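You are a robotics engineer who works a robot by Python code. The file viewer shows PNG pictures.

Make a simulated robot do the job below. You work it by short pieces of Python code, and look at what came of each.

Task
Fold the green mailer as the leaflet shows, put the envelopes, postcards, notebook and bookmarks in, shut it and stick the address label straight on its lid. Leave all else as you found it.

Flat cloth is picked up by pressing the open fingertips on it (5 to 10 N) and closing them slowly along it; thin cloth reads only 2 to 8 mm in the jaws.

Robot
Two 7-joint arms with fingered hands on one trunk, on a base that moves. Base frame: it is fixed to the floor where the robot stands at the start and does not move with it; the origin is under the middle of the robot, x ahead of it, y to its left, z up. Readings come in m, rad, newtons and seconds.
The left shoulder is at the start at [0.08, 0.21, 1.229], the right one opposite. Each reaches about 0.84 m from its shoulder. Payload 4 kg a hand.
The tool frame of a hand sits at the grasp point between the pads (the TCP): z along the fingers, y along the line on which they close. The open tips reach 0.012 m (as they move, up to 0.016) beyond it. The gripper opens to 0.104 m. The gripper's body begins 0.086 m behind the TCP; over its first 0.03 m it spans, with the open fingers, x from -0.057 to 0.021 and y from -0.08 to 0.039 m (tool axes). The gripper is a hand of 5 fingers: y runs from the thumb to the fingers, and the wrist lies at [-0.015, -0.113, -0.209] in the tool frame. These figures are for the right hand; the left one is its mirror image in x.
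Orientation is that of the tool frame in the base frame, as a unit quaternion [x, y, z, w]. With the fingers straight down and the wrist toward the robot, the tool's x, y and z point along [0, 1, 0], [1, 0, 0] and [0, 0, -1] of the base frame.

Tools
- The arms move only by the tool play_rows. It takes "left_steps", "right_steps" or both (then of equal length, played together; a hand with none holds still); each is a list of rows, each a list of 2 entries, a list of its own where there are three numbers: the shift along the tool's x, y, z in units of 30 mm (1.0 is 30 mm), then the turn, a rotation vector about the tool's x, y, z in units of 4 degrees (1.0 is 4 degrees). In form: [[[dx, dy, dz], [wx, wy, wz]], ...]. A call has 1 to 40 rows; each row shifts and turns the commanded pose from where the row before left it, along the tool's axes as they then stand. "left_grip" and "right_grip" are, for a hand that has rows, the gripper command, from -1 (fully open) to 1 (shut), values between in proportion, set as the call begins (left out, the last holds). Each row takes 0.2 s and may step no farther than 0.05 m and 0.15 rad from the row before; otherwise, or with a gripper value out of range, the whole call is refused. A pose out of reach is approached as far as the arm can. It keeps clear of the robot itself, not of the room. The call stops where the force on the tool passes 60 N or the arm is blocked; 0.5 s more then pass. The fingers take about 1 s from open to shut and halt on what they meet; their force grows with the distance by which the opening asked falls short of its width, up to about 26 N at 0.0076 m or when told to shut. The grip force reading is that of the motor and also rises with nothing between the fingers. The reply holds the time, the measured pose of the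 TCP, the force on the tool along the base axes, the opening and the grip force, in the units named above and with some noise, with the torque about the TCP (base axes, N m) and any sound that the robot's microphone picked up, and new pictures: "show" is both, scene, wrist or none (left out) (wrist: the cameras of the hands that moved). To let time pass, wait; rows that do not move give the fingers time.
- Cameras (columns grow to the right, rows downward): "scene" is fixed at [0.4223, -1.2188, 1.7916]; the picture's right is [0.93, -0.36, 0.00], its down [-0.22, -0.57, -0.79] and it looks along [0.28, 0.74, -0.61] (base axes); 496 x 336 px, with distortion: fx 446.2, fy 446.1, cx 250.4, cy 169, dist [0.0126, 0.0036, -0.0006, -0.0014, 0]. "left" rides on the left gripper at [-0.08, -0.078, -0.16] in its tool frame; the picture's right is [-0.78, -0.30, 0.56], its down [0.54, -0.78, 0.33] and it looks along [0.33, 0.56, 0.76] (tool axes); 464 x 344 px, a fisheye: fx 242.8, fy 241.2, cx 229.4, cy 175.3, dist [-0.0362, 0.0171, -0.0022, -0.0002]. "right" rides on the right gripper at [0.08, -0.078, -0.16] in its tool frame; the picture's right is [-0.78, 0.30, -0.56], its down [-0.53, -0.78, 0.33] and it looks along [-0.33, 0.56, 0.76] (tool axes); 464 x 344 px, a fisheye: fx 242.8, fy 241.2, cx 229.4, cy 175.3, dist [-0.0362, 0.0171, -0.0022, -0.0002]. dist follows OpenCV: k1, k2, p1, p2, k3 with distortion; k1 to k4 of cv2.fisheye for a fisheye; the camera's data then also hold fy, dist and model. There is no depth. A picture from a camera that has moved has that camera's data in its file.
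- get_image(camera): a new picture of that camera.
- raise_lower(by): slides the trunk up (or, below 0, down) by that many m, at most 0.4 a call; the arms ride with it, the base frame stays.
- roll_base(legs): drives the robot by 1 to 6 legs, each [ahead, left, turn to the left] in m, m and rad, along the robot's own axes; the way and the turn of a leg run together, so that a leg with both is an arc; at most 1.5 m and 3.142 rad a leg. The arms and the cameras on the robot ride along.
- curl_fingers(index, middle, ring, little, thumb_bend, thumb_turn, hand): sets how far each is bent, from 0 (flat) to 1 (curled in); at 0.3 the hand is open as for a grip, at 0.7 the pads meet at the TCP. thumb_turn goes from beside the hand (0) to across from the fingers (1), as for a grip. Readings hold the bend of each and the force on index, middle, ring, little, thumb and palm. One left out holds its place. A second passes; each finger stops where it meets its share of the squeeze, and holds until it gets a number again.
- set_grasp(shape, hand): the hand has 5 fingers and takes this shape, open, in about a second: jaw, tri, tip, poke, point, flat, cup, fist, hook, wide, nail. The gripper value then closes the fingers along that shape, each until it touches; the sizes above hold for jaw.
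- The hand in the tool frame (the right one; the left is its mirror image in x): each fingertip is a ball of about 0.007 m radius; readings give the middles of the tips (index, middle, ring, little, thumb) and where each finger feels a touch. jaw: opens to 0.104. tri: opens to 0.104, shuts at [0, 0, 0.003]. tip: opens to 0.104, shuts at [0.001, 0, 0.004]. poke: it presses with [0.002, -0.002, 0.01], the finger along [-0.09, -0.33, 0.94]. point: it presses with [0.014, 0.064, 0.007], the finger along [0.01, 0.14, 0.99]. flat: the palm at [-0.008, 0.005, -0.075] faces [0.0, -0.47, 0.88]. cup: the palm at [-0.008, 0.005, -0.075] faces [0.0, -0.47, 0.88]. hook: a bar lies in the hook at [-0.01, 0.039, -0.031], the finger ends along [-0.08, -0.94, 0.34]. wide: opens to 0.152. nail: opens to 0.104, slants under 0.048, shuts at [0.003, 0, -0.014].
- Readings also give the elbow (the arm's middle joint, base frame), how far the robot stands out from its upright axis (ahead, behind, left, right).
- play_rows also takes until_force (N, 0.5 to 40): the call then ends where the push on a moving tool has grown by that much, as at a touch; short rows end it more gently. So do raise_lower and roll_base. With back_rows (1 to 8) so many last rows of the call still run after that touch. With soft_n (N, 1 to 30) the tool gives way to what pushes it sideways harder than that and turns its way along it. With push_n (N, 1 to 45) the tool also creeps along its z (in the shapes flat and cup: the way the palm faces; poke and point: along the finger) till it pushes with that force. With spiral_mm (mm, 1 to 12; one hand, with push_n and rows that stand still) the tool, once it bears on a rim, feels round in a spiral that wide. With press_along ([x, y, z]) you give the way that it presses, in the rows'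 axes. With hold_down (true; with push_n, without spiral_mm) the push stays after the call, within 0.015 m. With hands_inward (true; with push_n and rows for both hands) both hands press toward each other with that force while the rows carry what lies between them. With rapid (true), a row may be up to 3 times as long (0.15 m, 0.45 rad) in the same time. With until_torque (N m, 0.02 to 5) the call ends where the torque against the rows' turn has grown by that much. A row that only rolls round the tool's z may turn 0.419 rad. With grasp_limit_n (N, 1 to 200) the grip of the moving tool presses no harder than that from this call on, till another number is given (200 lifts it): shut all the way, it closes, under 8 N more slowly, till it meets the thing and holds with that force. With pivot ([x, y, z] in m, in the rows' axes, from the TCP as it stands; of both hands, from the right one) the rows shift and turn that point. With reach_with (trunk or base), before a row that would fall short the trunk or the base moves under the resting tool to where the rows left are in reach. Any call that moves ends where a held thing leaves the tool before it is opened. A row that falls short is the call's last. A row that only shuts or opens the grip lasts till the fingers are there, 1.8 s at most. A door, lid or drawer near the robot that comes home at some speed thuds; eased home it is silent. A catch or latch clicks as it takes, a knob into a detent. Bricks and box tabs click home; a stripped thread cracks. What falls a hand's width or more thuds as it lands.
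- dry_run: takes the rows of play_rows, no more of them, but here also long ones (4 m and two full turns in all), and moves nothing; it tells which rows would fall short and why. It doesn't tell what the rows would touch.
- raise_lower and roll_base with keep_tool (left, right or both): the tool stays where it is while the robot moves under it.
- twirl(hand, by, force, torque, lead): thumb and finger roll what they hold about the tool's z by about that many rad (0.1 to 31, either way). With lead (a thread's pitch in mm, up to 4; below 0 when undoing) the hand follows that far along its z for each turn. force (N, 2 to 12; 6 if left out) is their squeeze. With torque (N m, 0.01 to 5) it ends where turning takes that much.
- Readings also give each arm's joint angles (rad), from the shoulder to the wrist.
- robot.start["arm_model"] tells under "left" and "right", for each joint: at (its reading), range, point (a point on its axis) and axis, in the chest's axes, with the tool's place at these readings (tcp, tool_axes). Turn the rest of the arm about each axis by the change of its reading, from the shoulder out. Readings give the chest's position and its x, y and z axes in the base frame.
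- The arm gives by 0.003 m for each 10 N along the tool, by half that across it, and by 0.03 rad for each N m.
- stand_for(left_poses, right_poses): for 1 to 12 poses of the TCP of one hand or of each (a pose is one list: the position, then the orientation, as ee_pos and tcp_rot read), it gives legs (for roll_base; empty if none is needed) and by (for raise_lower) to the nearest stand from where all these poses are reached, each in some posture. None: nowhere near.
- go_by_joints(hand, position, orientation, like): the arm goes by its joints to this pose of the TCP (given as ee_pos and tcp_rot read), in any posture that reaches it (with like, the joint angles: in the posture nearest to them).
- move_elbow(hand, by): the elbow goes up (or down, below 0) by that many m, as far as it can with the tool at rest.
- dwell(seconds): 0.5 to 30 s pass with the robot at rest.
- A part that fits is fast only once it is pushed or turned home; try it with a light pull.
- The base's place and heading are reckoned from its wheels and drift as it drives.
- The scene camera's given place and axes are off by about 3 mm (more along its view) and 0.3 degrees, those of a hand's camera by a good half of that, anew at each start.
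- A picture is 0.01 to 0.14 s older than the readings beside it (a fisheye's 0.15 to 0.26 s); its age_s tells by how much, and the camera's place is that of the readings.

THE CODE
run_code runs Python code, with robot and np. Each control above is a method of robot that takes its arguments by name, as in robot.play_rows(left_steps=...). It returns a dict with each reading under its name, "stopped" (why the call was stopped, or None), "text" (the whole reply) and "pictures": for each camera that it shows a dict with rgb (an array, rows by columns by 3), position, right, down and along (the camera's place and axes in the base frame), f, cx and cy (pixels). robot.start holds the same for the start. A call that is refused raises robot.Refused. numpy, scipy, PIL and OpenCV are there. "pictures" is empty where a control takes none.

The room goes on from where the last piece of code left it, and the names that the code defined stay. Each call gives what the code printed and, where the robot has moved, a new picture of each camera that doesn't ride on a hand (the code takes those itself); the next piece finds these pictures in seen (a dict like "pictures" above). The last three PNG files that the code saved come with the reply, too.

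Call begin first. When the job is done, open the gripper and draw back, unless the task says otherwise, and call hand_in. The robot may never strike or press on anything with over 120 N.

Request:
begin()

```text
The code runs in /workdir/runs/start0.
t: 0.0
left_ee_pos: [0.5286, 0.1382, 1.0787]
left_tcp_rot: [0.707, 0.707, 0.0, 0.0]
left_ft_force: [0.0, -0.3, -0.4]
left_torque: [0.0, 0.03, -0.01]
left_width: 0.1036
left_gripper_force: 0.1
left_shape: jaw
left_bend: [0.3, 0.3, 0.3, 0.3, 0.3, 0.97]
left_finger forces: [0.0, 0.0, 0.1, 0.0, 0.0, 0.0]
left_fingertips: [[-0.006, 0.0581, 0.0033], [0.0109, 0.0589, 0.004], [0.0284, 0.0602, 0.0002], [0.0437, 0.0569, -0.019], [-0.0002, -0.0587, 0.001]]
left_joint angles: [-0.105, 0.852, -0.082, 1.796, -0.051, -2.007, 0.141]
left_elbow: [0.2905, 0.1911, 1.0157]
right_ee_pos: [0.4895, -0.3308, 1.1147]
right_tcp_rot: [0.707, 0.707, 0.0, -0.001]
right_ft_force: [0.6, 0.4, -0.2]
right_torque: [0.03, -0.02, 0.01]
right_width: 0.1037
right_gripper_force: 0.0
right_shape: jaw
right_bend: [0.3, 0.3, 0.3, 0.3, 0.3, 0.97]
right_finger forces: [0.0, 0.0, 0.1, 0.1, 0.0, 0.0]
right_fingertips: [[0.0067, 0.0575, 0.0034], [-0.0109, 0.0579, 0.0035], [-0.0281, 0.059, 0.0002], [-0.0428, 0.0569, -0.0184], [-0.0008, -0.059, 0.0018]]
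right_joint angles: [0.754, 1.002, -0.396, 1.817, 0.654, -2.014, 0.094]
right_elbow: [0.2518, -0.3819, 1.0528]
trunk travel left (down, up): [-0.604, 0.236]
robot x, y, heading: [0.0007, 0.0039, -0.002]
stands out: [0.605, 0.27, 0.28, 0.448]
chest position: [0.004, -0.0009, 1.2289]
chest axes: [[1.0, 0.0, -0.0028], [0.0, 1.0, 0.0008], [0.0028, -0.0008, 1.0]]
at 0 s; pictures: scene
```

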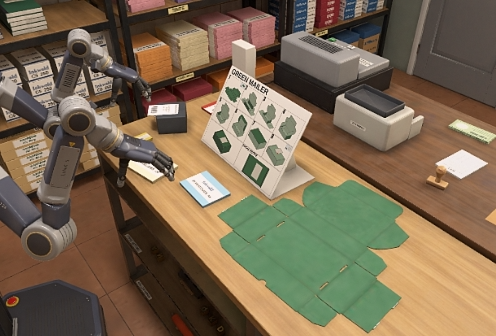

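```python
from PIL import Image
import cv2, json
print(robot.start.keys())
print(robot.start['arm_model'])
def save(p,name,s=2):
    im=Image.fromarray(p['rgb'])
    im=im.resize((im.width*s,im.height*s),Image.LANCZOS); im.save(name)
for c in ['scene','left','right']:
    r=robot.get_image(camera=c)
    p=r['pictures'][c]
    print(c,{k:v for k,v in p.items() if k!='rgb'})
    save(p,c+'.png',3 if c=='scene' else 2)
```

```text
dict_keys(['stopped', 'text', 't', 'left_ee_pos', 'left_tcp_rot', 'left_ft_force', 'left_torque', 'left_width', 'left_gripper_force', 'left_shape', 'left_bend', 'left_finger forces', 'left_fingertips', 'left_joint angles', 'left_elbow', 'right_ee_pos', 'right_tcp_rot', 'right_ft_force', 'right_torque', 'right_width', 'right_gripper_force', 'right_shape', 'right_bend', 'right_finger forces', 'right_fingertips', 'right_joint angles', 'right_elbow', 'trunk travel left (down, up)', 'robot x, y, heading', 'stands out', 'chest position', 'chest axes', 'pictures', 'arm_model'])
{'left': {'at': [-0.10402, 0.8512, -0.08186, 1.79594, -0.05044, -2.00643, 0.1419], 'range': [[-1.8675, 1.8675], [-1.15192, 2.16421], [-2.56563, 2.56563], [0.03491, 2.56563], [-2.86234, 2.86234], [-2.00713, 2.00713], [-3.00197, 3.00197]], 'point': [[0.0764, 0.211, 0.0701], [0.0766, 0.2109, 0.0001], [0.1441, 0.2039, -0.059], [0.2887, 0.1903, -0.212], [0.3153, 0.1803, -0.1181], [0.4089, 0.1542, 0.0612], [0.4513, 0.1542, 0.0055]], 'axis': [[-0.0028, 0.0008, 1.0], [-0.1039, -0.9946, 0.0005], [-0.7498, 0.0787, 0.6569], [-0.157, -0.9857, -0.0612], [-0.4591, 0.1277, -0.8792], [-0.1127, -0.99, -0.0849], [-0.6052, 0.0006, 0.7961]], 'slides': [False, False, False, False, False, False, False], 'tcp': [0.5233, 0.1391, -0.1475], 'tool_axes': [[0.0001, 1.0, -0.0007], [1.0, -0.0001, 0.0043], [0.0043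, -0.0007, -1.0]]}, 'right': {'at': [0.75433, 1.00252, -0.39654, 1.81636, 0.6552, -2.01446, 0.0939], 'range': [[-1.8675, 1.8675], [-1.15192, 2.16421], [-2.56563, 2.56563], [0.03491, 2.56563], [-2.86234, 2.86234], [-2.00713, 2.00713], [-3.00197, 3.00197]], 'point': [[0.0764, -0.209, 0.0705], [0.0766, -0.2091, 0.0005], [0.132, -0.261, -0.0478], [0.2488, -0.3812, -0.1759], [0.2776, -0.3616, -0.0842], [0.3706, -0.3444, 0.0965], [0.4129, -0.3444, 0.0408]], 'axis': [[0.0028, -0.0008, -1.0], [-0.6848, -0.7287, -0.0013], [0.6157, -0.5776, -0.536], [-0.4811, -0.8143, 0.3249], [0.4557, 0.0843, 0.8861], [0.0749, -0.9956, 0.0562], [0.6054, 0.0006, -0.7959]], 'slides': [False, False, False, False, False, False, False], 'tcp': [0.485, -0.3292, -0.1122], 'tool_axes': [[-0.0002, 1.0, 0.0006], [1.0, 0.0002, 0.0045], [0.0045, 0.0006, -1.0]]}}
scene {'position': array([ 0.4223, -1.2188,  1.7916]), 'right': array([ 0.9328, -0.3603,  0.    ]), 'down': array([-0.2205, -0.5709, -0.7909]), 'along': array([ 0.2849,  0.7378, -0.612 ]), 'f': 446.2, 'cx': 250.4, 'cy': 169.0, 'fy': 446.1, 'dist': array([ 0.0126,  0.0036, -0.0006, -0.0014,  0.    ]), 'model': 'radial', 'age_s': 0.076}
left {'position': array([0.4529, 0.057 , 1.2389]), 'right': array([-0.2972, -0.7752, -0.5574]), 'down': array([-0.777 ,  0.5356, -0.3306]), 'along': array([ 0.5549,  0.3348, -0.7617]), 'f': 242.8, 'cx': 229.4, 'cy': 175.3, 'fy': 241.2, 'dist': array([-0.0362,  0.0171, -0.0022, -0.0002]), 'model': 'fisheye', 'age_s': 0.163}
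right {'position': array([ 0.4118, -0.2515,  1.2738]), 'right': array([ 0.2976, -0.7766,  0.5552]), 'down': array([-0.7763, -0.5354, -0.3327]), 'along': array([ 0.5556, -0.332 , -0.7623]), 'f': 242.8, 'cx': 229.4, 'cy': 175.3, 'fy': 241.2, 'dist': array([-0.0362,  0.0171, -0.0022, -0.0002]), 'model': 'fisheye', 'age_s': 0.177}
at 0 s; pictures: scene.png, left.png, right.png
```

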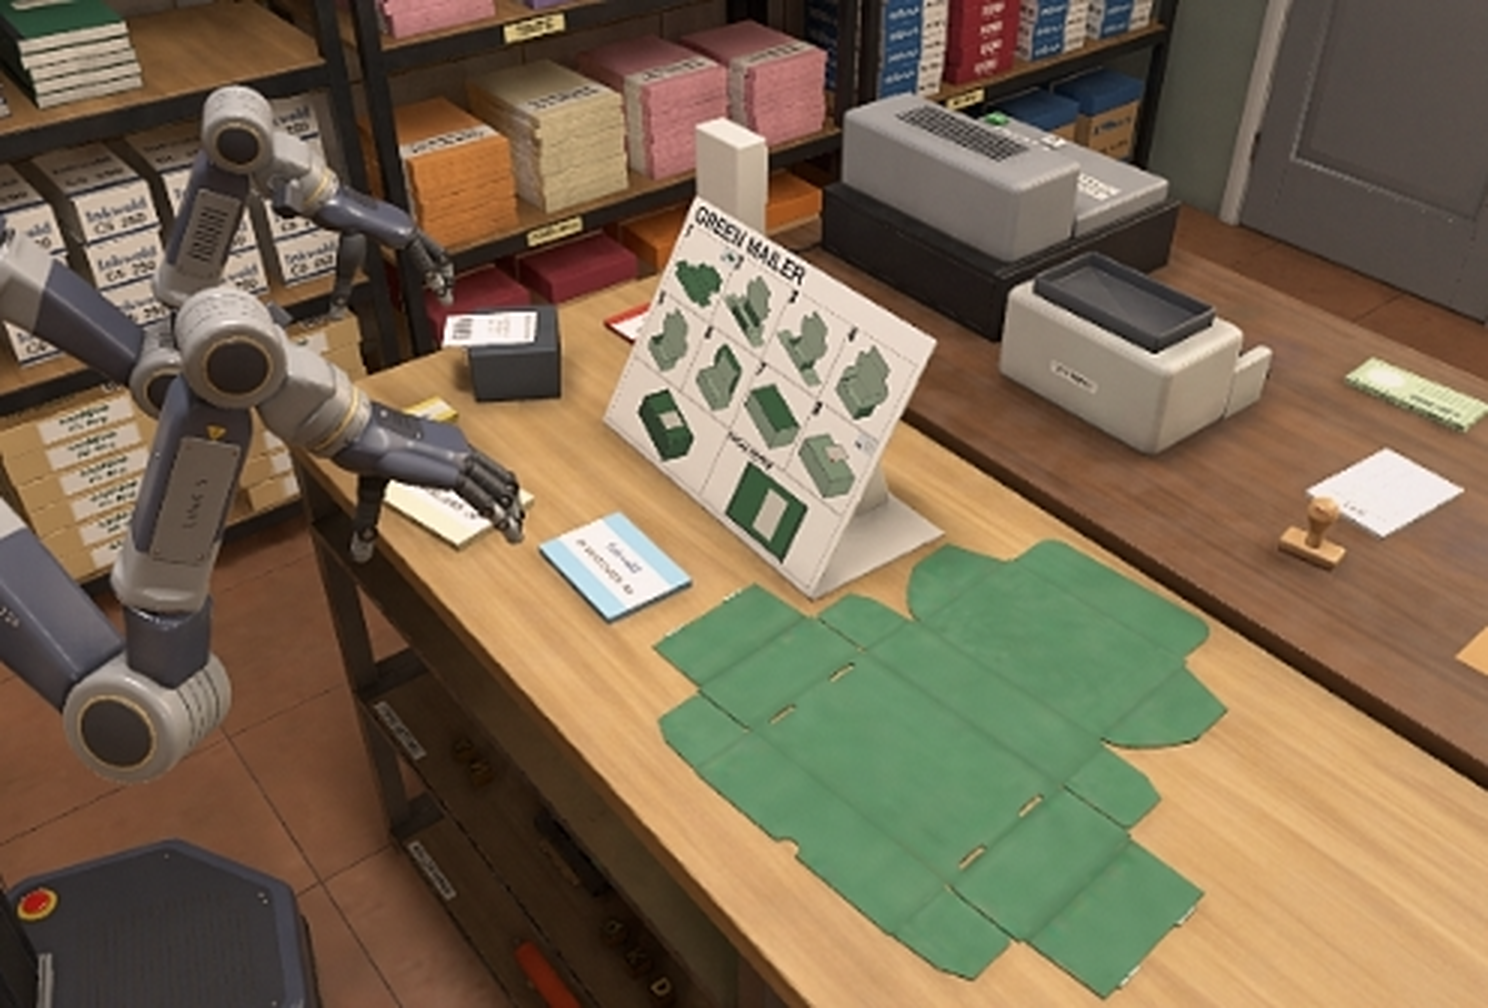

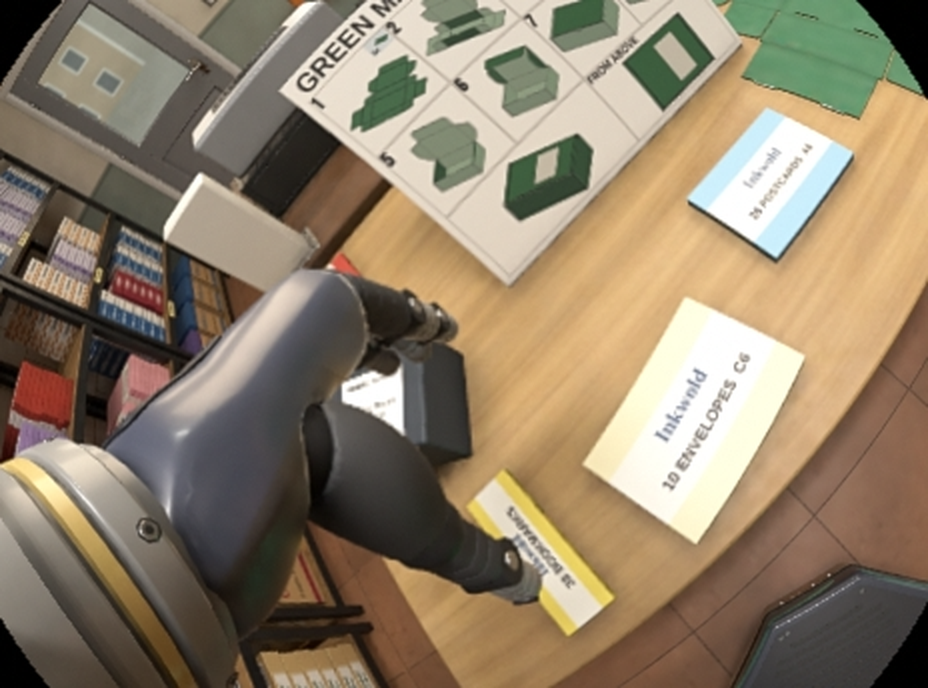

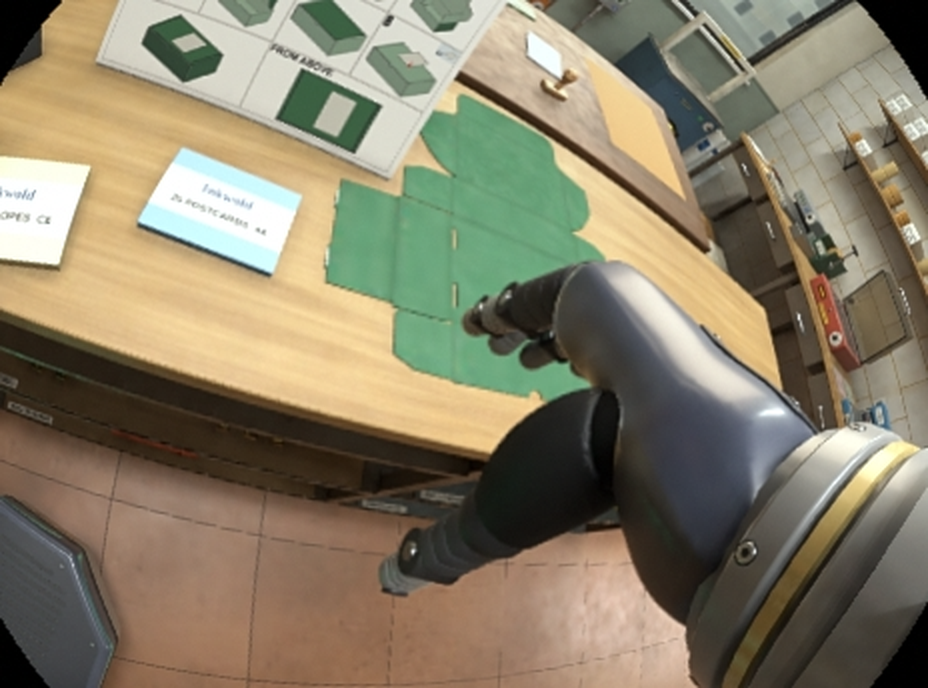

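```python
import time
from scipy.spatial.transform import Rotation as Rot
from scipy.optimize import least_squares
from PIL import ImageDraw
np.set_printoptions(precision=4,suppress=True,linewidth=160)
def camR(p): return np.array([p['right'],p['down'],p['along']])
def proj(p,X):
    X=np.asarray(X,float); sh=X.shape[:-1]
    c=(X.reshape(-1,3)-p['position'])@camR(p).T
    d=p['dist']
    if p['model']=='fisheye':
        r=np.hypot(c[:,0],c[:,1]); th=np.arctan2(r,c[:,2])
        td=th*(1+d[0]*th**2+d[1]*th**4+d[2]*th**6+d[3]*th**8)
        s=td/np.maximum(r,1e-9); x=c[:,0]*s; y=c[:,1]*s
        bad=th>1.5
    else:
        x0=c[:,0]/c[:,2]; y0=c[:,1]/c[:,2]; r2=x0**2+y0**2
        k=1+d[0]*r2+d[1]*r2**2+d[4]*r2**3
        x=x0*k+2*d[2]*x0*y0+d[3]*(r2+2*x0**2); y=y0*k+d[2]*(r2+2*y0**2)+2*d[3]*x0*y0
        bad=c[:,2]<0.01
    uv=np.stack([p['f']*x+p['cx'],p['fy']*y+p['cy']],-1); uv[bad]=-1e4
    return uv.reshape(sh+(2,))
def ray(p,uv):
    K=np.array([[p['f'],0,p['cx']],[0,p['fy'],p['cy']],[0,0,1.]])
    d=p['dist']
    if p['model']=='fisheye':
        x=(uv[0]-p['cx'])/p['f']; y=(uv[1]-p['cy'])/p['fy']; td=np.hypot(x,y); th=td
        for _ in range(20):
            th=td/(1+d[0]*th**2+d[1]*th**4+d[2]*th**6+d[3]*th**8)
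        c=np.array([x/max(td,1e-9)*np.sin(th),y/max(td,1e-9)*np.sin(th),np.cos(th)])
    else:
        q=cv2.undistortPoints(np.array([[uv]],float),K,np.array(d))[0,0]; c=np.array([q[0],q[1],1.])
    v=camR(p).T@c
    return v/np.linalg.norm(v)
def onz(p,uv,z):
    v=ray(p,uv); t=(z-p['position'][2])/v[2]; return p['position']+t*v
def tri(obs):
    A=np.zeros((3,3)); b=np.zeros(3)
    for p,uv in obs:
        v=ray(p,uv); M=np.eye(3)-np.outer(v,v); A+=M; b+=M@p['position']
    X=np.linalg.solve(A,b)
    return X,[np.round(proj(p,X)-np.array(uv),1) for p,uv in obs]
def us(u,v,s): # from upscaled px to raw px
    return ((u+0.5)/s-0.5,(v+0.5)/s-0.5)
def topview(p,z,x0,x1,y0,y1,res=0.001,name=None,grid=0.05):
    xs=np.arange(x1,x0,-res); ys=np.arange(y1,y0,-res)
    Y,X=np.meshgrid(ys,xs)
    uv=proj(p,np.stack([X,Y,np.full_like(X,z)],-1)).astype(np.float32)
    im=cv2.remap(p['rgb'],uv[...,0],uv[...,1],cv2.INTER_CUBIC)
    I=Image.fromarray(im); D=ImageDraw.Draw(I,'RGBA')
    if grid:
        for x in np.arange(np.ceil(x0/grid)*grid,x1,grid):
            r=(x1-x)/res; D.line([(0,r),(I.width,r)],fill=(0,0,255,50)); D.text((2,r),'%.2f'%x,fill=(255,0,0,255))
        for y in np.arange(np.ceil(y0/grid)*grid,y1,grid):
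            c=(y1-y)/res; D.line([(c,0),(c,I.height)],fill=(0,0,255,50)); D.text((c,2),'%.2f'%y,fill=(255,0,0,255))
    if name: I.save(name)
    return I
P0={c:robot.get_image(camera=c)['pictures'][c] for c in ['scene','left','right']}
# triangulate postcard corners
for s,l,r in [((540,548),(777,261),(139,225)),((612,620),(853,156),(272,271)),((690,581),(769,108),(301,196)),((618,513),(688,201),(183,149))]:
    print(tri([(P0['scene'],us(*s,3)),(P0['left'],us(*l,2)),(P0['right'],us(*r,2))]))
for s,l,r in [((654,648),(862,118),(326,283)),((754,584),(744,79),(341,180))]:
    print(tri([(P0['scene'],us(*s,3)),(P0['left'],us(*l,2)),(P0['right'],us(*r,2))]))
```

```text
(array([ 0.6175, -0.0771,  0.8618]), [array([ 0.9, -1. ]), array([0.3, 0.3]), array([-0.6,  1.9])])
(array([ 0.6569, -0.2178,  0.8635]), [array([ 0.6, -1.3]), array([-0.8, -0.2]), array([-0.3,  3.1])])
(array([ 0.7517, -0.1927,  0.8692]), [array([ 1. , -1.9]), array([0.3, 0.7]), array([-0.3,  2.6])])
(array([ 0.7159, -0.0504,  0.8663]), [array([ 1.3, -1.7]), array([1. , 0.3]), array([-1.2,  2.3])])
(array([ 0.6851, -0.2697,  0.86  ]), [array([ 0.6, -1.2]), array([-0.4,  0.4]), array([0.1, 2.2])])
(array([ 0.8151, -0.2137,  0.86  ]), [array([ 0.7, -1.4]), array([0.1, 0.1]), array([-0.6,  2. ])])
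at 0 s; pictures: none, as the robot has not moved
```

```python
topview(P0['scene'],0.858,0.45,1.3,-1.2,0.5,0.00125,'top.png')
topview(P0['left'],0.858,0.4,1.2,-0.5,0.5,0.001,'topl.png')
topview(P0['right'],0.858,0.4,1.2,-1.0,0.1,0.001,'topr.png')
```

```text
at 0 s; pictures: top.png, topl.png, topr.png
```

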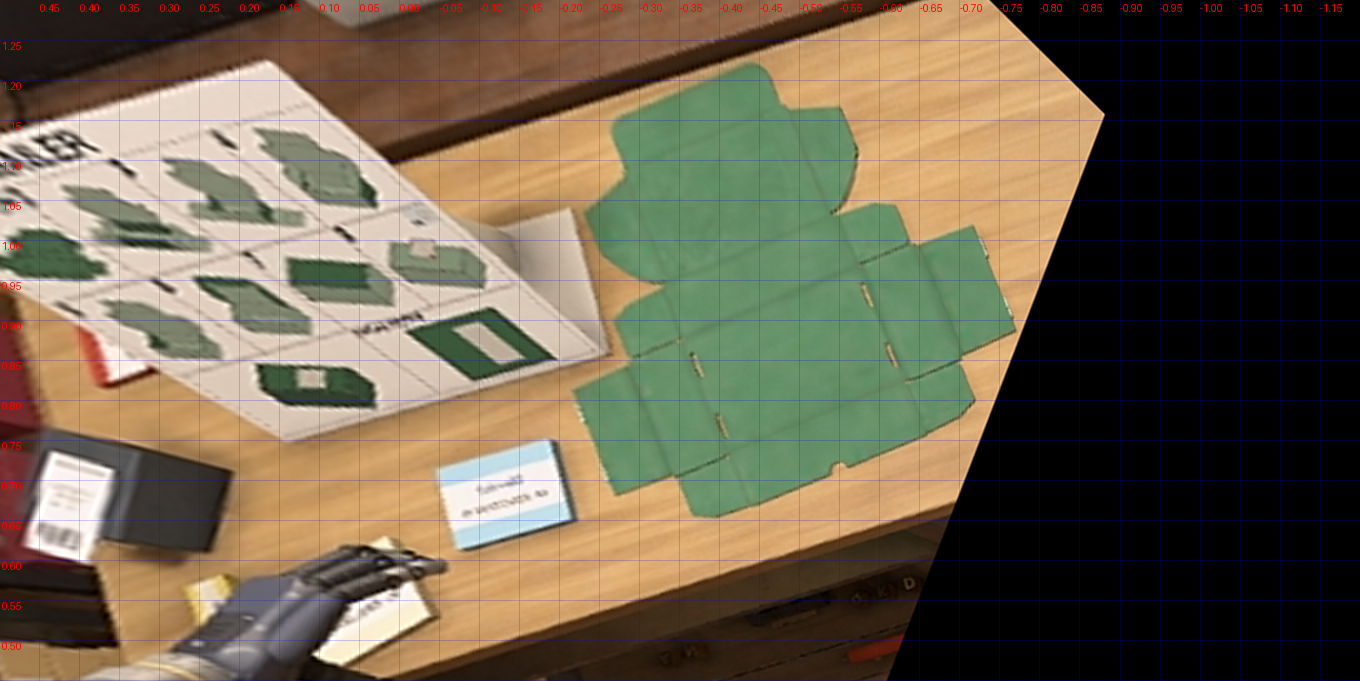

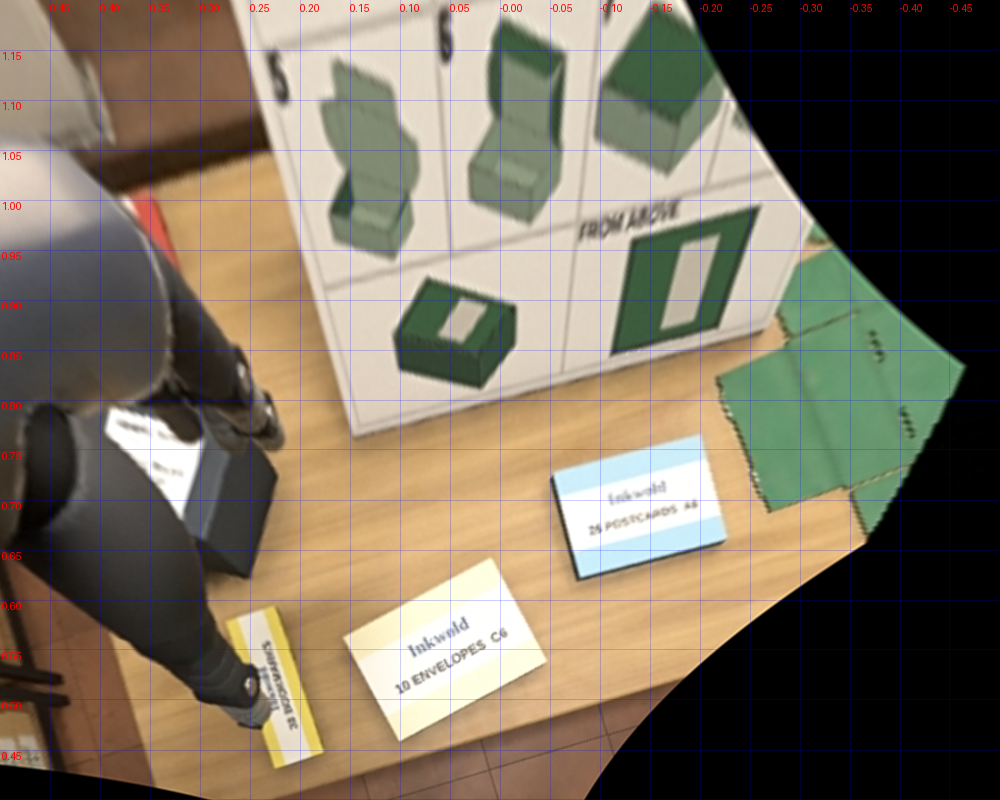

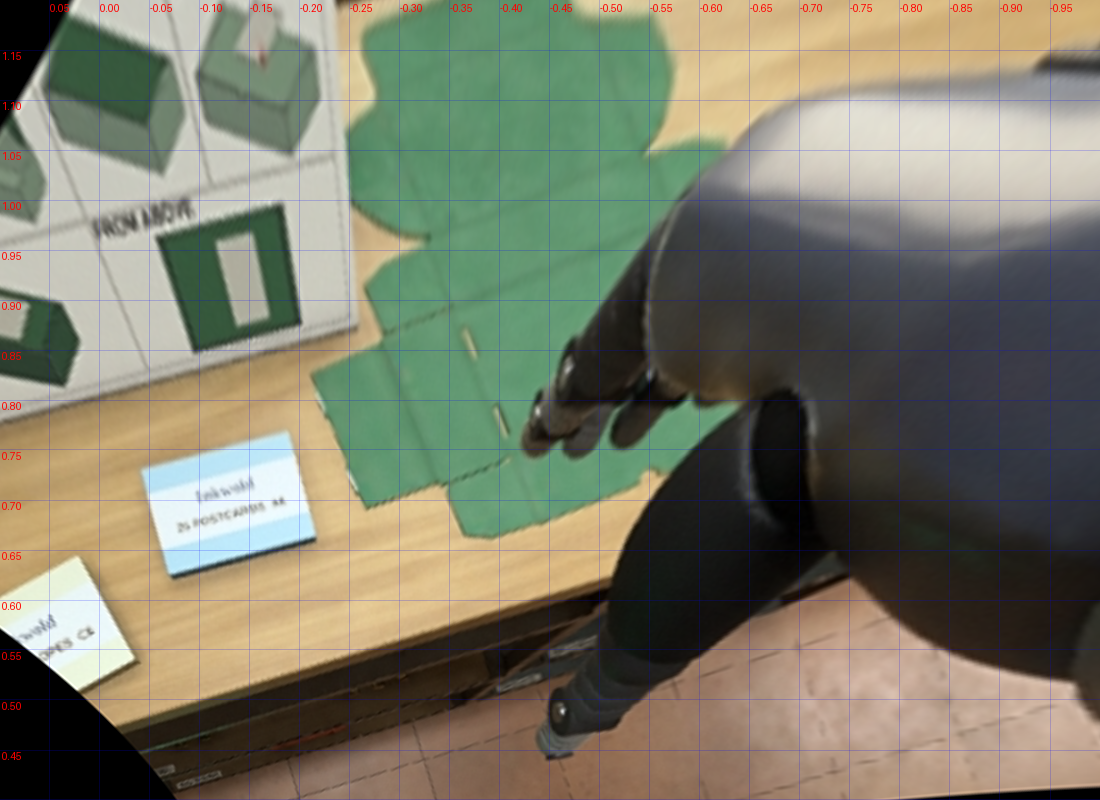

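```python
S=dict(robot.start)
def upd(r):
    global S
    for k,v in r.items():
        S[k]=v
    return r
def pose(h): return np.array(S[h+'_ee_pos'],float), Rot.from_quat(S[h+'_tcp_rot']).as_matrix()
def rows_from(p0,R0,wps):
    rows=[]; p=p0.copy(); R=R0.copy()
    for p1,R1 in wps:
        d=R.T@(np.asarray(p1)-p)/0.03
        w=Rot.from_matrix(R.T@R1).as_rotvec()/np.radians(4)
        rows.append([[float(a) for a in d],[float(a) for a in w]]); p=np.asarray(p1,float); R=R1
    return rows
def interp(p0,R0,p1,R1,n=None,ds=0.04,dr=0.12):
    rv=Rot.from_matrix(R0.T@R1).as_rotvec()
    if n is None: n=max(1,int(np.ceil(max(np.linalg.norm(p1-p0)/ds,np.linalg.norm(rv)/dr))))
    return [(p0+(p1-p0)*(i+1)/n,R0@Rot.from_rotvec(rv*(i+1)/n).as_matrix()) for i in range(n)]
def brief(r,hs=('left','right')):
    s='t=%.1f stop=%s'%(r['t'],r['stopped'])
    for h in hs:
        s+='\n  %s p=%s F=%s w=%.4f ff=%s'%(h[0],np.array(r[h+'_ee_pos']),np.array(r[h+'_ft_force']),r[h+'_width'],r[h+'_finger forces'])
    known=set(robot.start.keys())
    ex={k:v for k,v in r.items() if k not in known}
    if ex: s+='\n  extra '+str(ex)
    for line in r['text'].split('\n'):
        if not any(line.startswith(k) for k in list(known)+list(ex)): s+='\n  | '+line
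    print(s)
def path(h,keys,ds=0.04,dr=0.12):
    p,R=pose(h); out=[]
    for k in keys:
        p1=np.asarray(k[0],float) if k[0] is not None else p; R1=k[1] if len(k)>1 and k[1] is not None else R
        out+=interp(p,R,p1,R1,ds=ds,dr=dr); p,R=p1,R1
    return out
def play(L=None,Rr=None,quiet=False,dry=False,**kw):
    rl=rows_from(*pose('left'),L) if L else None
    rr=rows_from(*pose('right'),Rr) if Rr else None
    n=max(len(rl or []),len(rr or []))
    Z=[[0,0,0],[0,0,0]]
    if rl: rl+= [Z]*(n-len(rl))
    if rr: rr+= [Z]*(n-len(rr))
    for i in range(0,n,40):
        a=dict(kw)
        if rl: a['left_steps']=rl[i:i+40]
        if rr: a['right_steps']=rr[i:i+40]
        if dry:
            r=robot.dry_run(**a); print(r['text']); return r
        r=upd(robot.play_rows(**a))
        if r['stopped']: break
    if not quiet or r['stopped']: brief(r,[h for h,x in (('left',rl),('right',rr)) if x])
    return r
def mv(h,p=None,R=None,ds=0.04,dr=0.12,grip=None,**kw):
    w=path(h,[(p,R)],ds,dr)
    if grip is not None: kw[h+'_grip']=grip
    return play(L=w if h=='left' else None,Rr=w if h=='right' else None,**kw)
def mvs(h,keys,ds=0.04,dr=0.12,grip=None,**kw):
    w=path(h,keys,ds,dr)
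    if grip is not None: kw[h+'_grip']=grip
    return play(L=w if h=='left' else None,Rr=w if h=='right' else None,**kw)
def shot(c,name=None,s=2):
    p=robot.get_image(camera=c)['pictures'][c]
    if name is not False: save(p,name or c+'.png',s)
    return p
def Rz(d): return Rot.from_euler('z',d,degrees=True).as_matrix()
def Ry(d): return Rot.from_euler('y',d,degrees=True).as_matrix()
def Rx(d): return Rot.from_euler('x',d,degrees=True).as_matrix()
RD=np.array([[0,1,0],[1,0,0],[0,0,-1.]])
CAMP={'left':np.array([-0.08,-0.078,-0.16]),'right':np.array([0.08,-0.078,-0.16])}
# pitch forward 30 deg: fingers point ahead/down
R1=Rz(28)@Ry(-15)@RD
cam=np.array([0.60,-0.12,1.22])
p1=cam-R1@CAMP['right']
print(p1)
mv('right',p1,R1,dry=True)
```

```text
[ 0.7406 -0.1358  1.0856]
every row is in reach
right fingertips at the last pose, as now bent (base frame): [[0.788, -0.103, 1.098], [0.797, -0.118, 1.097], [0.805, -0.133, 1.101], [0.806, -0.15, 1.119], [0.691, -0.162, 1.068]]
at 0 s; pictures: scene
```

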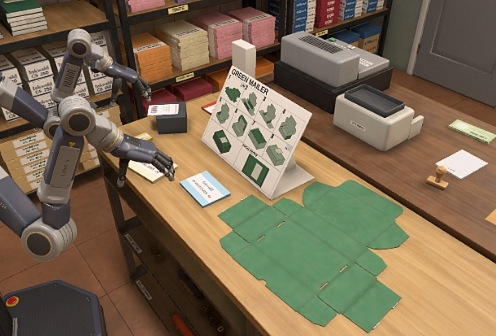

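```python
print(tri([(P0['scene'],us(696,197,3)),(P0['left'],us(279,91,2))]))
print(tri([(P0['scene'],us(603,420,3)),(P0['left'],us(509,283,2)),(P0['right'],us(96,61,2))]))
print(tri([(P0['scene'],us(812,594,3)),(P0['left'],us(743,43,2)),(P0['right'],us(390,176,2))]))
print(tri([(P0['scene'],us(722,118,3)),(P0['left'],us(163,228,2))]))
print(tri([(P0['scene'],us(738,149,3)),(P0['left'],us(200,173,2))]))
```

```text
(array([0.8908, 0.178 , 1.122 ]), [array([-0.1, -1.7]), array([2.9, 0.8])])
(array([0.753 , 0.1406, 0.8671]), [array([ 1. , -2.3]), array([1.9, 1.4]), array([-0.3,  1.9])])
(array([ 0.8617, -0.2585,  0.8671]), [array([ 0.4, -1.2]), array([-0.6, -0.5]), array([-0.7,  2.3])])
(array([1.031 , 0.4765, 1.0884]), [array([-0.4, -1.5]), array([2.1, 0.2])])
(array([1.0097, 0.3572, 1.0962]), [array([-0.4, -2.3]), array([3.2, 0.5])])
at 0 s; pictures: none, as the robot has not moved
```

```python
mv('right',p1+np.array([0,0,0.01]),R1)
robot.dwell(seconds=0.5)
pa=shot('right',s=3)
```

```text
t=2.1 stop=None
  r p=[ 0.7421 -0.1351  1.0953] F=[0.1 0.4 0.1] w=0.1038 ff=[0.0, 0.1, 0.1, 0.1, 0.0, 0.0]
  extra {"right joints allow a turn about the tool's z of": [1.745, -0.698]}
at 3 s; pictures: scene, right.png
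```

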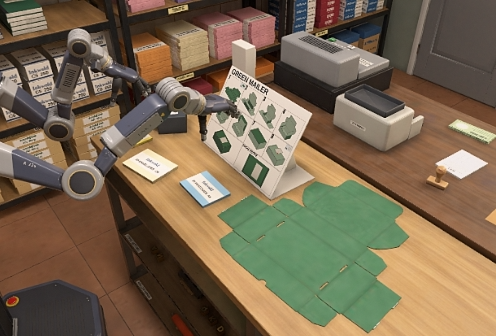

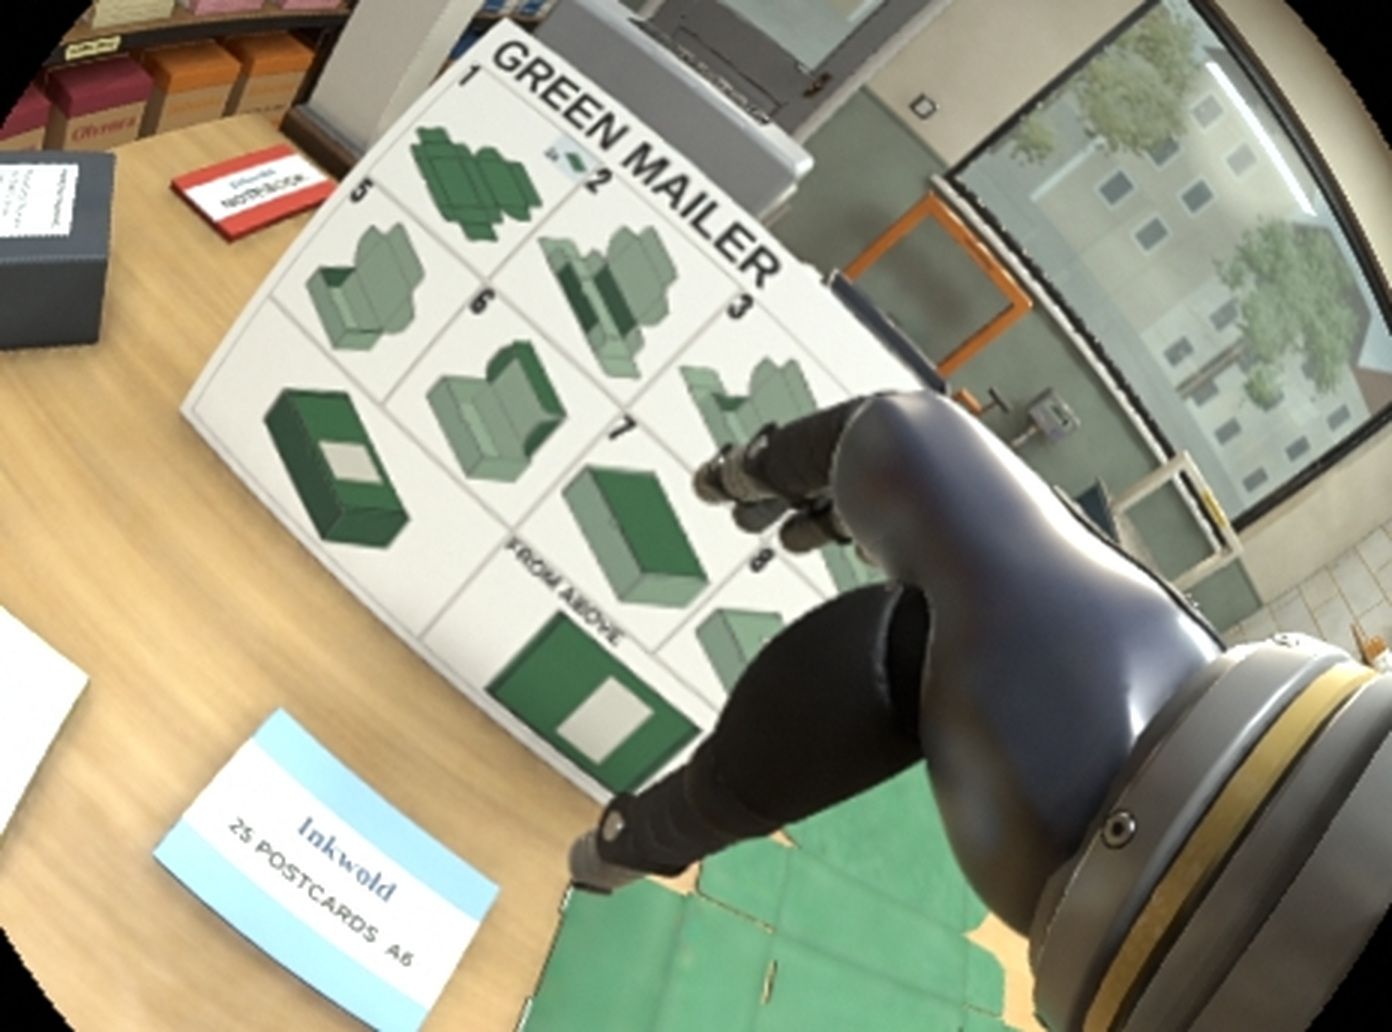

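```python
A=np.array([0.753,0.1406,0.8671]);B=np.array([0.8617,-0.2585,0.8671]);C=np.array([0.8908,0.178,1.122])
e1=(B-A)/np.linalg.norm(B-A); e2=(C-A)-e1*((C-A)@e1); H=np.linalg.norm(e2); e2/=H; nrm=np.cross(e1,e2)
print(e1,e2,nrm,H,np.linalg.norm(B-A))
def leaf(p,name,u0=-0.01,u1=0.43,v0=-0.01,v1=0.31,res=0.0003):
    U,V=np.meshgrid(np.arange(u0,u1,res),np.arange(v1,v0,-res))
    uv=proj(p,A+U[...,None]*e1+V[...,None]*e2).astype(np.float32)
    Image.fromarray(cv2.remap(p['rgb'],uv[...,0],uv[...,1],cv2.INTER_LANCZOS4)).save(name)
upd(robot.set_grasp(shape='fist',hand='right'))
R2=Rz(20)@Ry(-10)@RD
tgt=A+0.2*e1+0.2*e2
cam=tgt+nrm*0.2+np.array([0,0,0.02])
p2=cam-R2@CAMP['right']
print(cam,p2,(p2-A)@nrm)
mv('right',p2,R2,dry=True)
```

```text
[ 0.2628 -0.9649  0.    ] [0.4715 0.1284 0.8724] [-0.8418 -0.2293  0.4887] 0.2921670650131425 0.4136381268693688
[ 0.7315 -0.0725  1.1593] [ 0.8572 -0.1119  1.0153] 0.042649382373148796
right hand would fall short: row 3, 4 (row 3: joint 4 at its end (1 is at the shoulder); short by 0.014 m and 0.017 rad; no clear posture reaches the last pose from here; it does with the base 0.1 m ahead and 0.0 to the left; with reach_with the robot looks for a place from which the rows are in reach)
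right fingertips at the last pose, as now bent (base frame): [[0.843, -0.11, 1.067], [0.845, -0.127, 1.069], [0.847, -0.142, 1.073], [0.85, -0.155, 1.074], [0.873, -0.073, 1.042]]
at 4 s; pictures: scene
```

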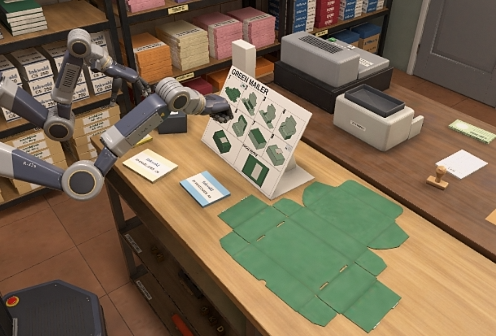

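```python
R2=Rz(15)@Ry(-12)@RD
mv('right',np.array([0.80,-0.09,1.05]),R2)
robot.dwell(seconds=0.5)
pb=shot('right',False); leaf(pb,'leaf1.png')
mv('right',np.array([0.85,-0.26,1.06]),R2)
robot.dwell(seconds=0.5)
pc=shot('right'); leaf(pc,'leaf2.png')
```

```text
t=6.1 stop=None
  r p=[ 0.799  -0.0895  1.0483] F=[0.7 0.6 0.4] w=0.0001 ff=[0.0, 0.0, 0.0, 0.1, 0.0, 0.0]
  extra {"right joints allow a turn about the tool's z of": [0.873, -0.349]}
t=7.7 stop=None
  r p=[ 0.8276 -0.1862  1.0574] F=[ 0.9 -0.4 -0.3] w=0.0001 ff=[0.1, 0.0, 0.0, 0.0, 0.0, 0.0]
  extra {'right hand out of reach, approached as far as the arm can': 'row 3 (row 3: joint 4 at its end (1 is at the shoulder); short by 0.007 m and 0.0 rad)', "right joints allow a turn about the tool's z of": [0.698, 0.0]}
at 8 s; pictures: scene, leaf1.png, right.png, leaf2.png
```

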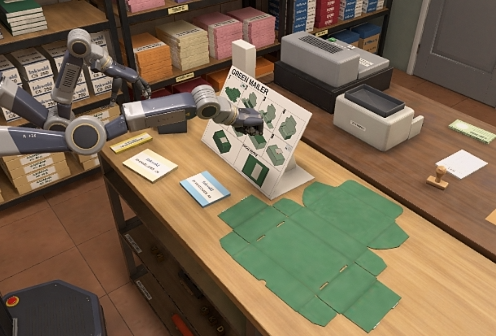

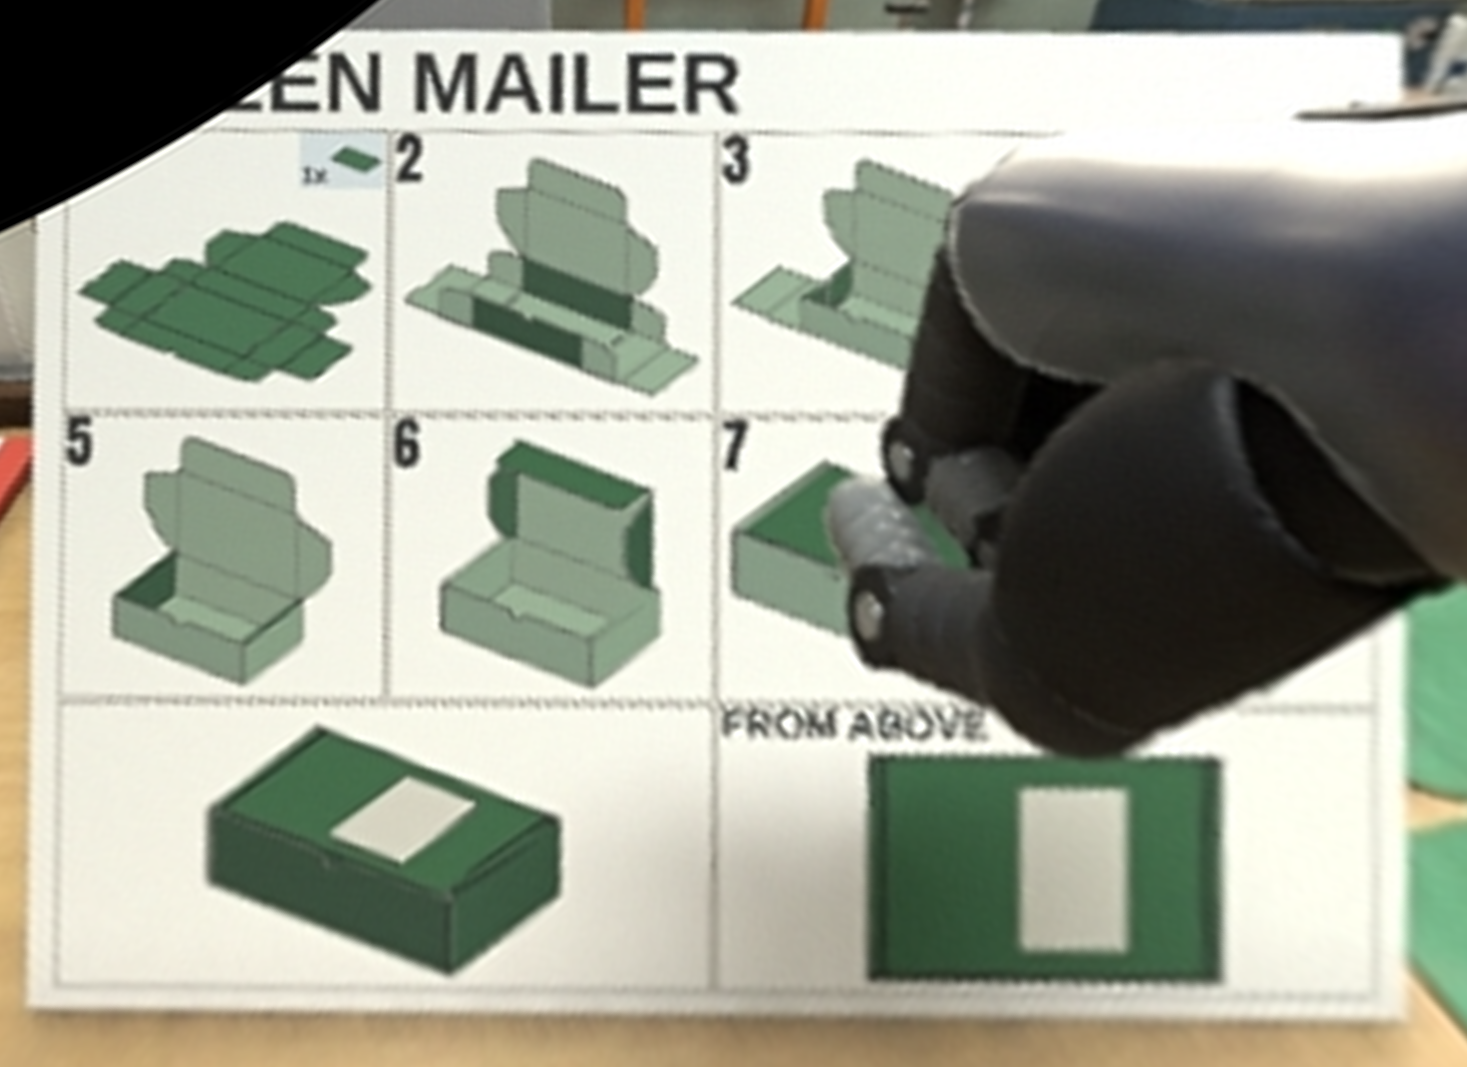

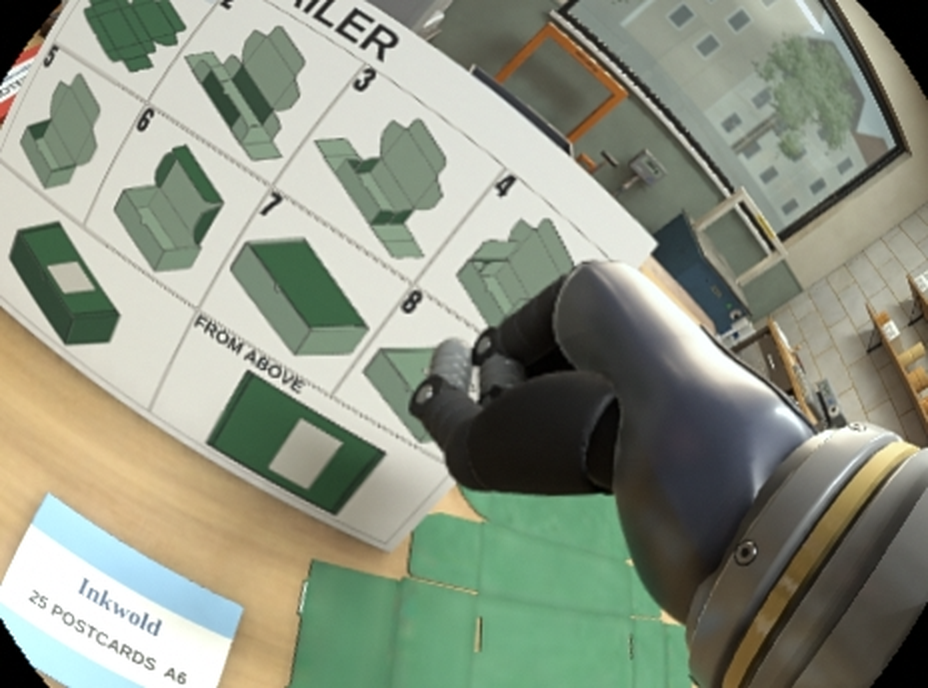

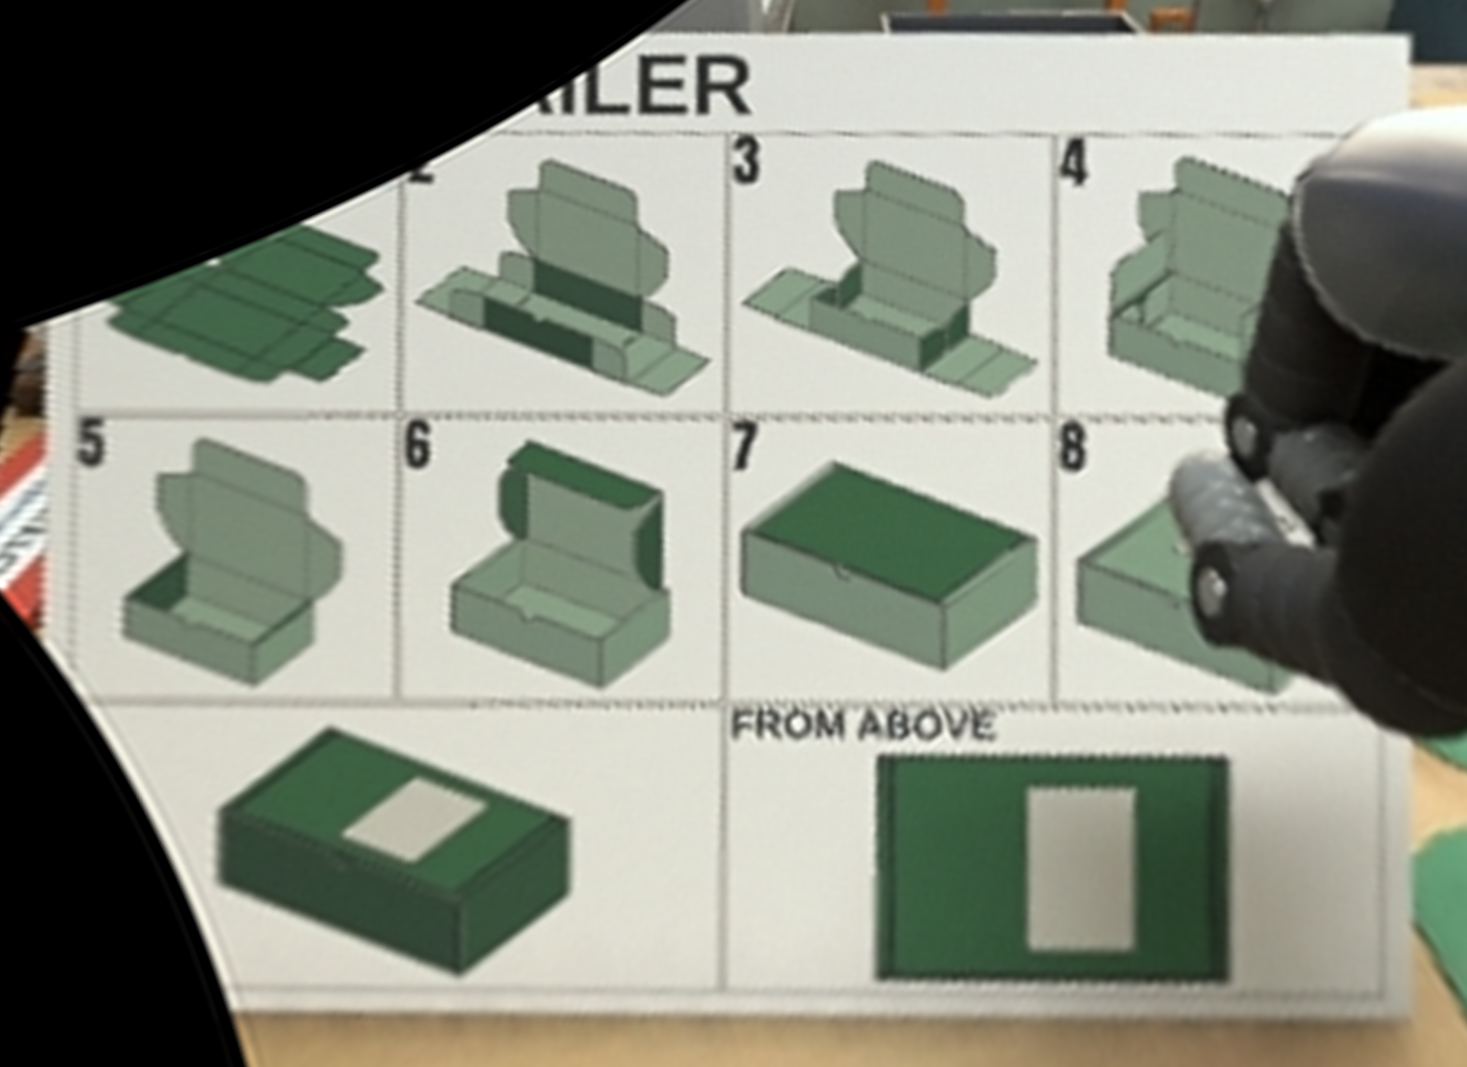

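```python
mv('right',np.array([0.79,-0.30,1.06]),Rz(22)@Ry(-12)@RD)
robot.dwell(seconds=0.5)
pd_=shot('right'); leaf(pd_,'leaf2.png',0.2,0.43,0,0.3,0.00025)
```

```text
t=9.6 stop=None
  r p=[ 0.7896 -0.3026  1.0602] F=[-0.9  0.2  0.3] w=0.0001 ff=[0.1, 0.0, 0.1, 0.0, 0.0, 0.0]
  extra {"right joints allow a turn about the tool's z of": [1.396, 0.0]}
at 10 s; pictures: scene, right.png, leaf2.png
```

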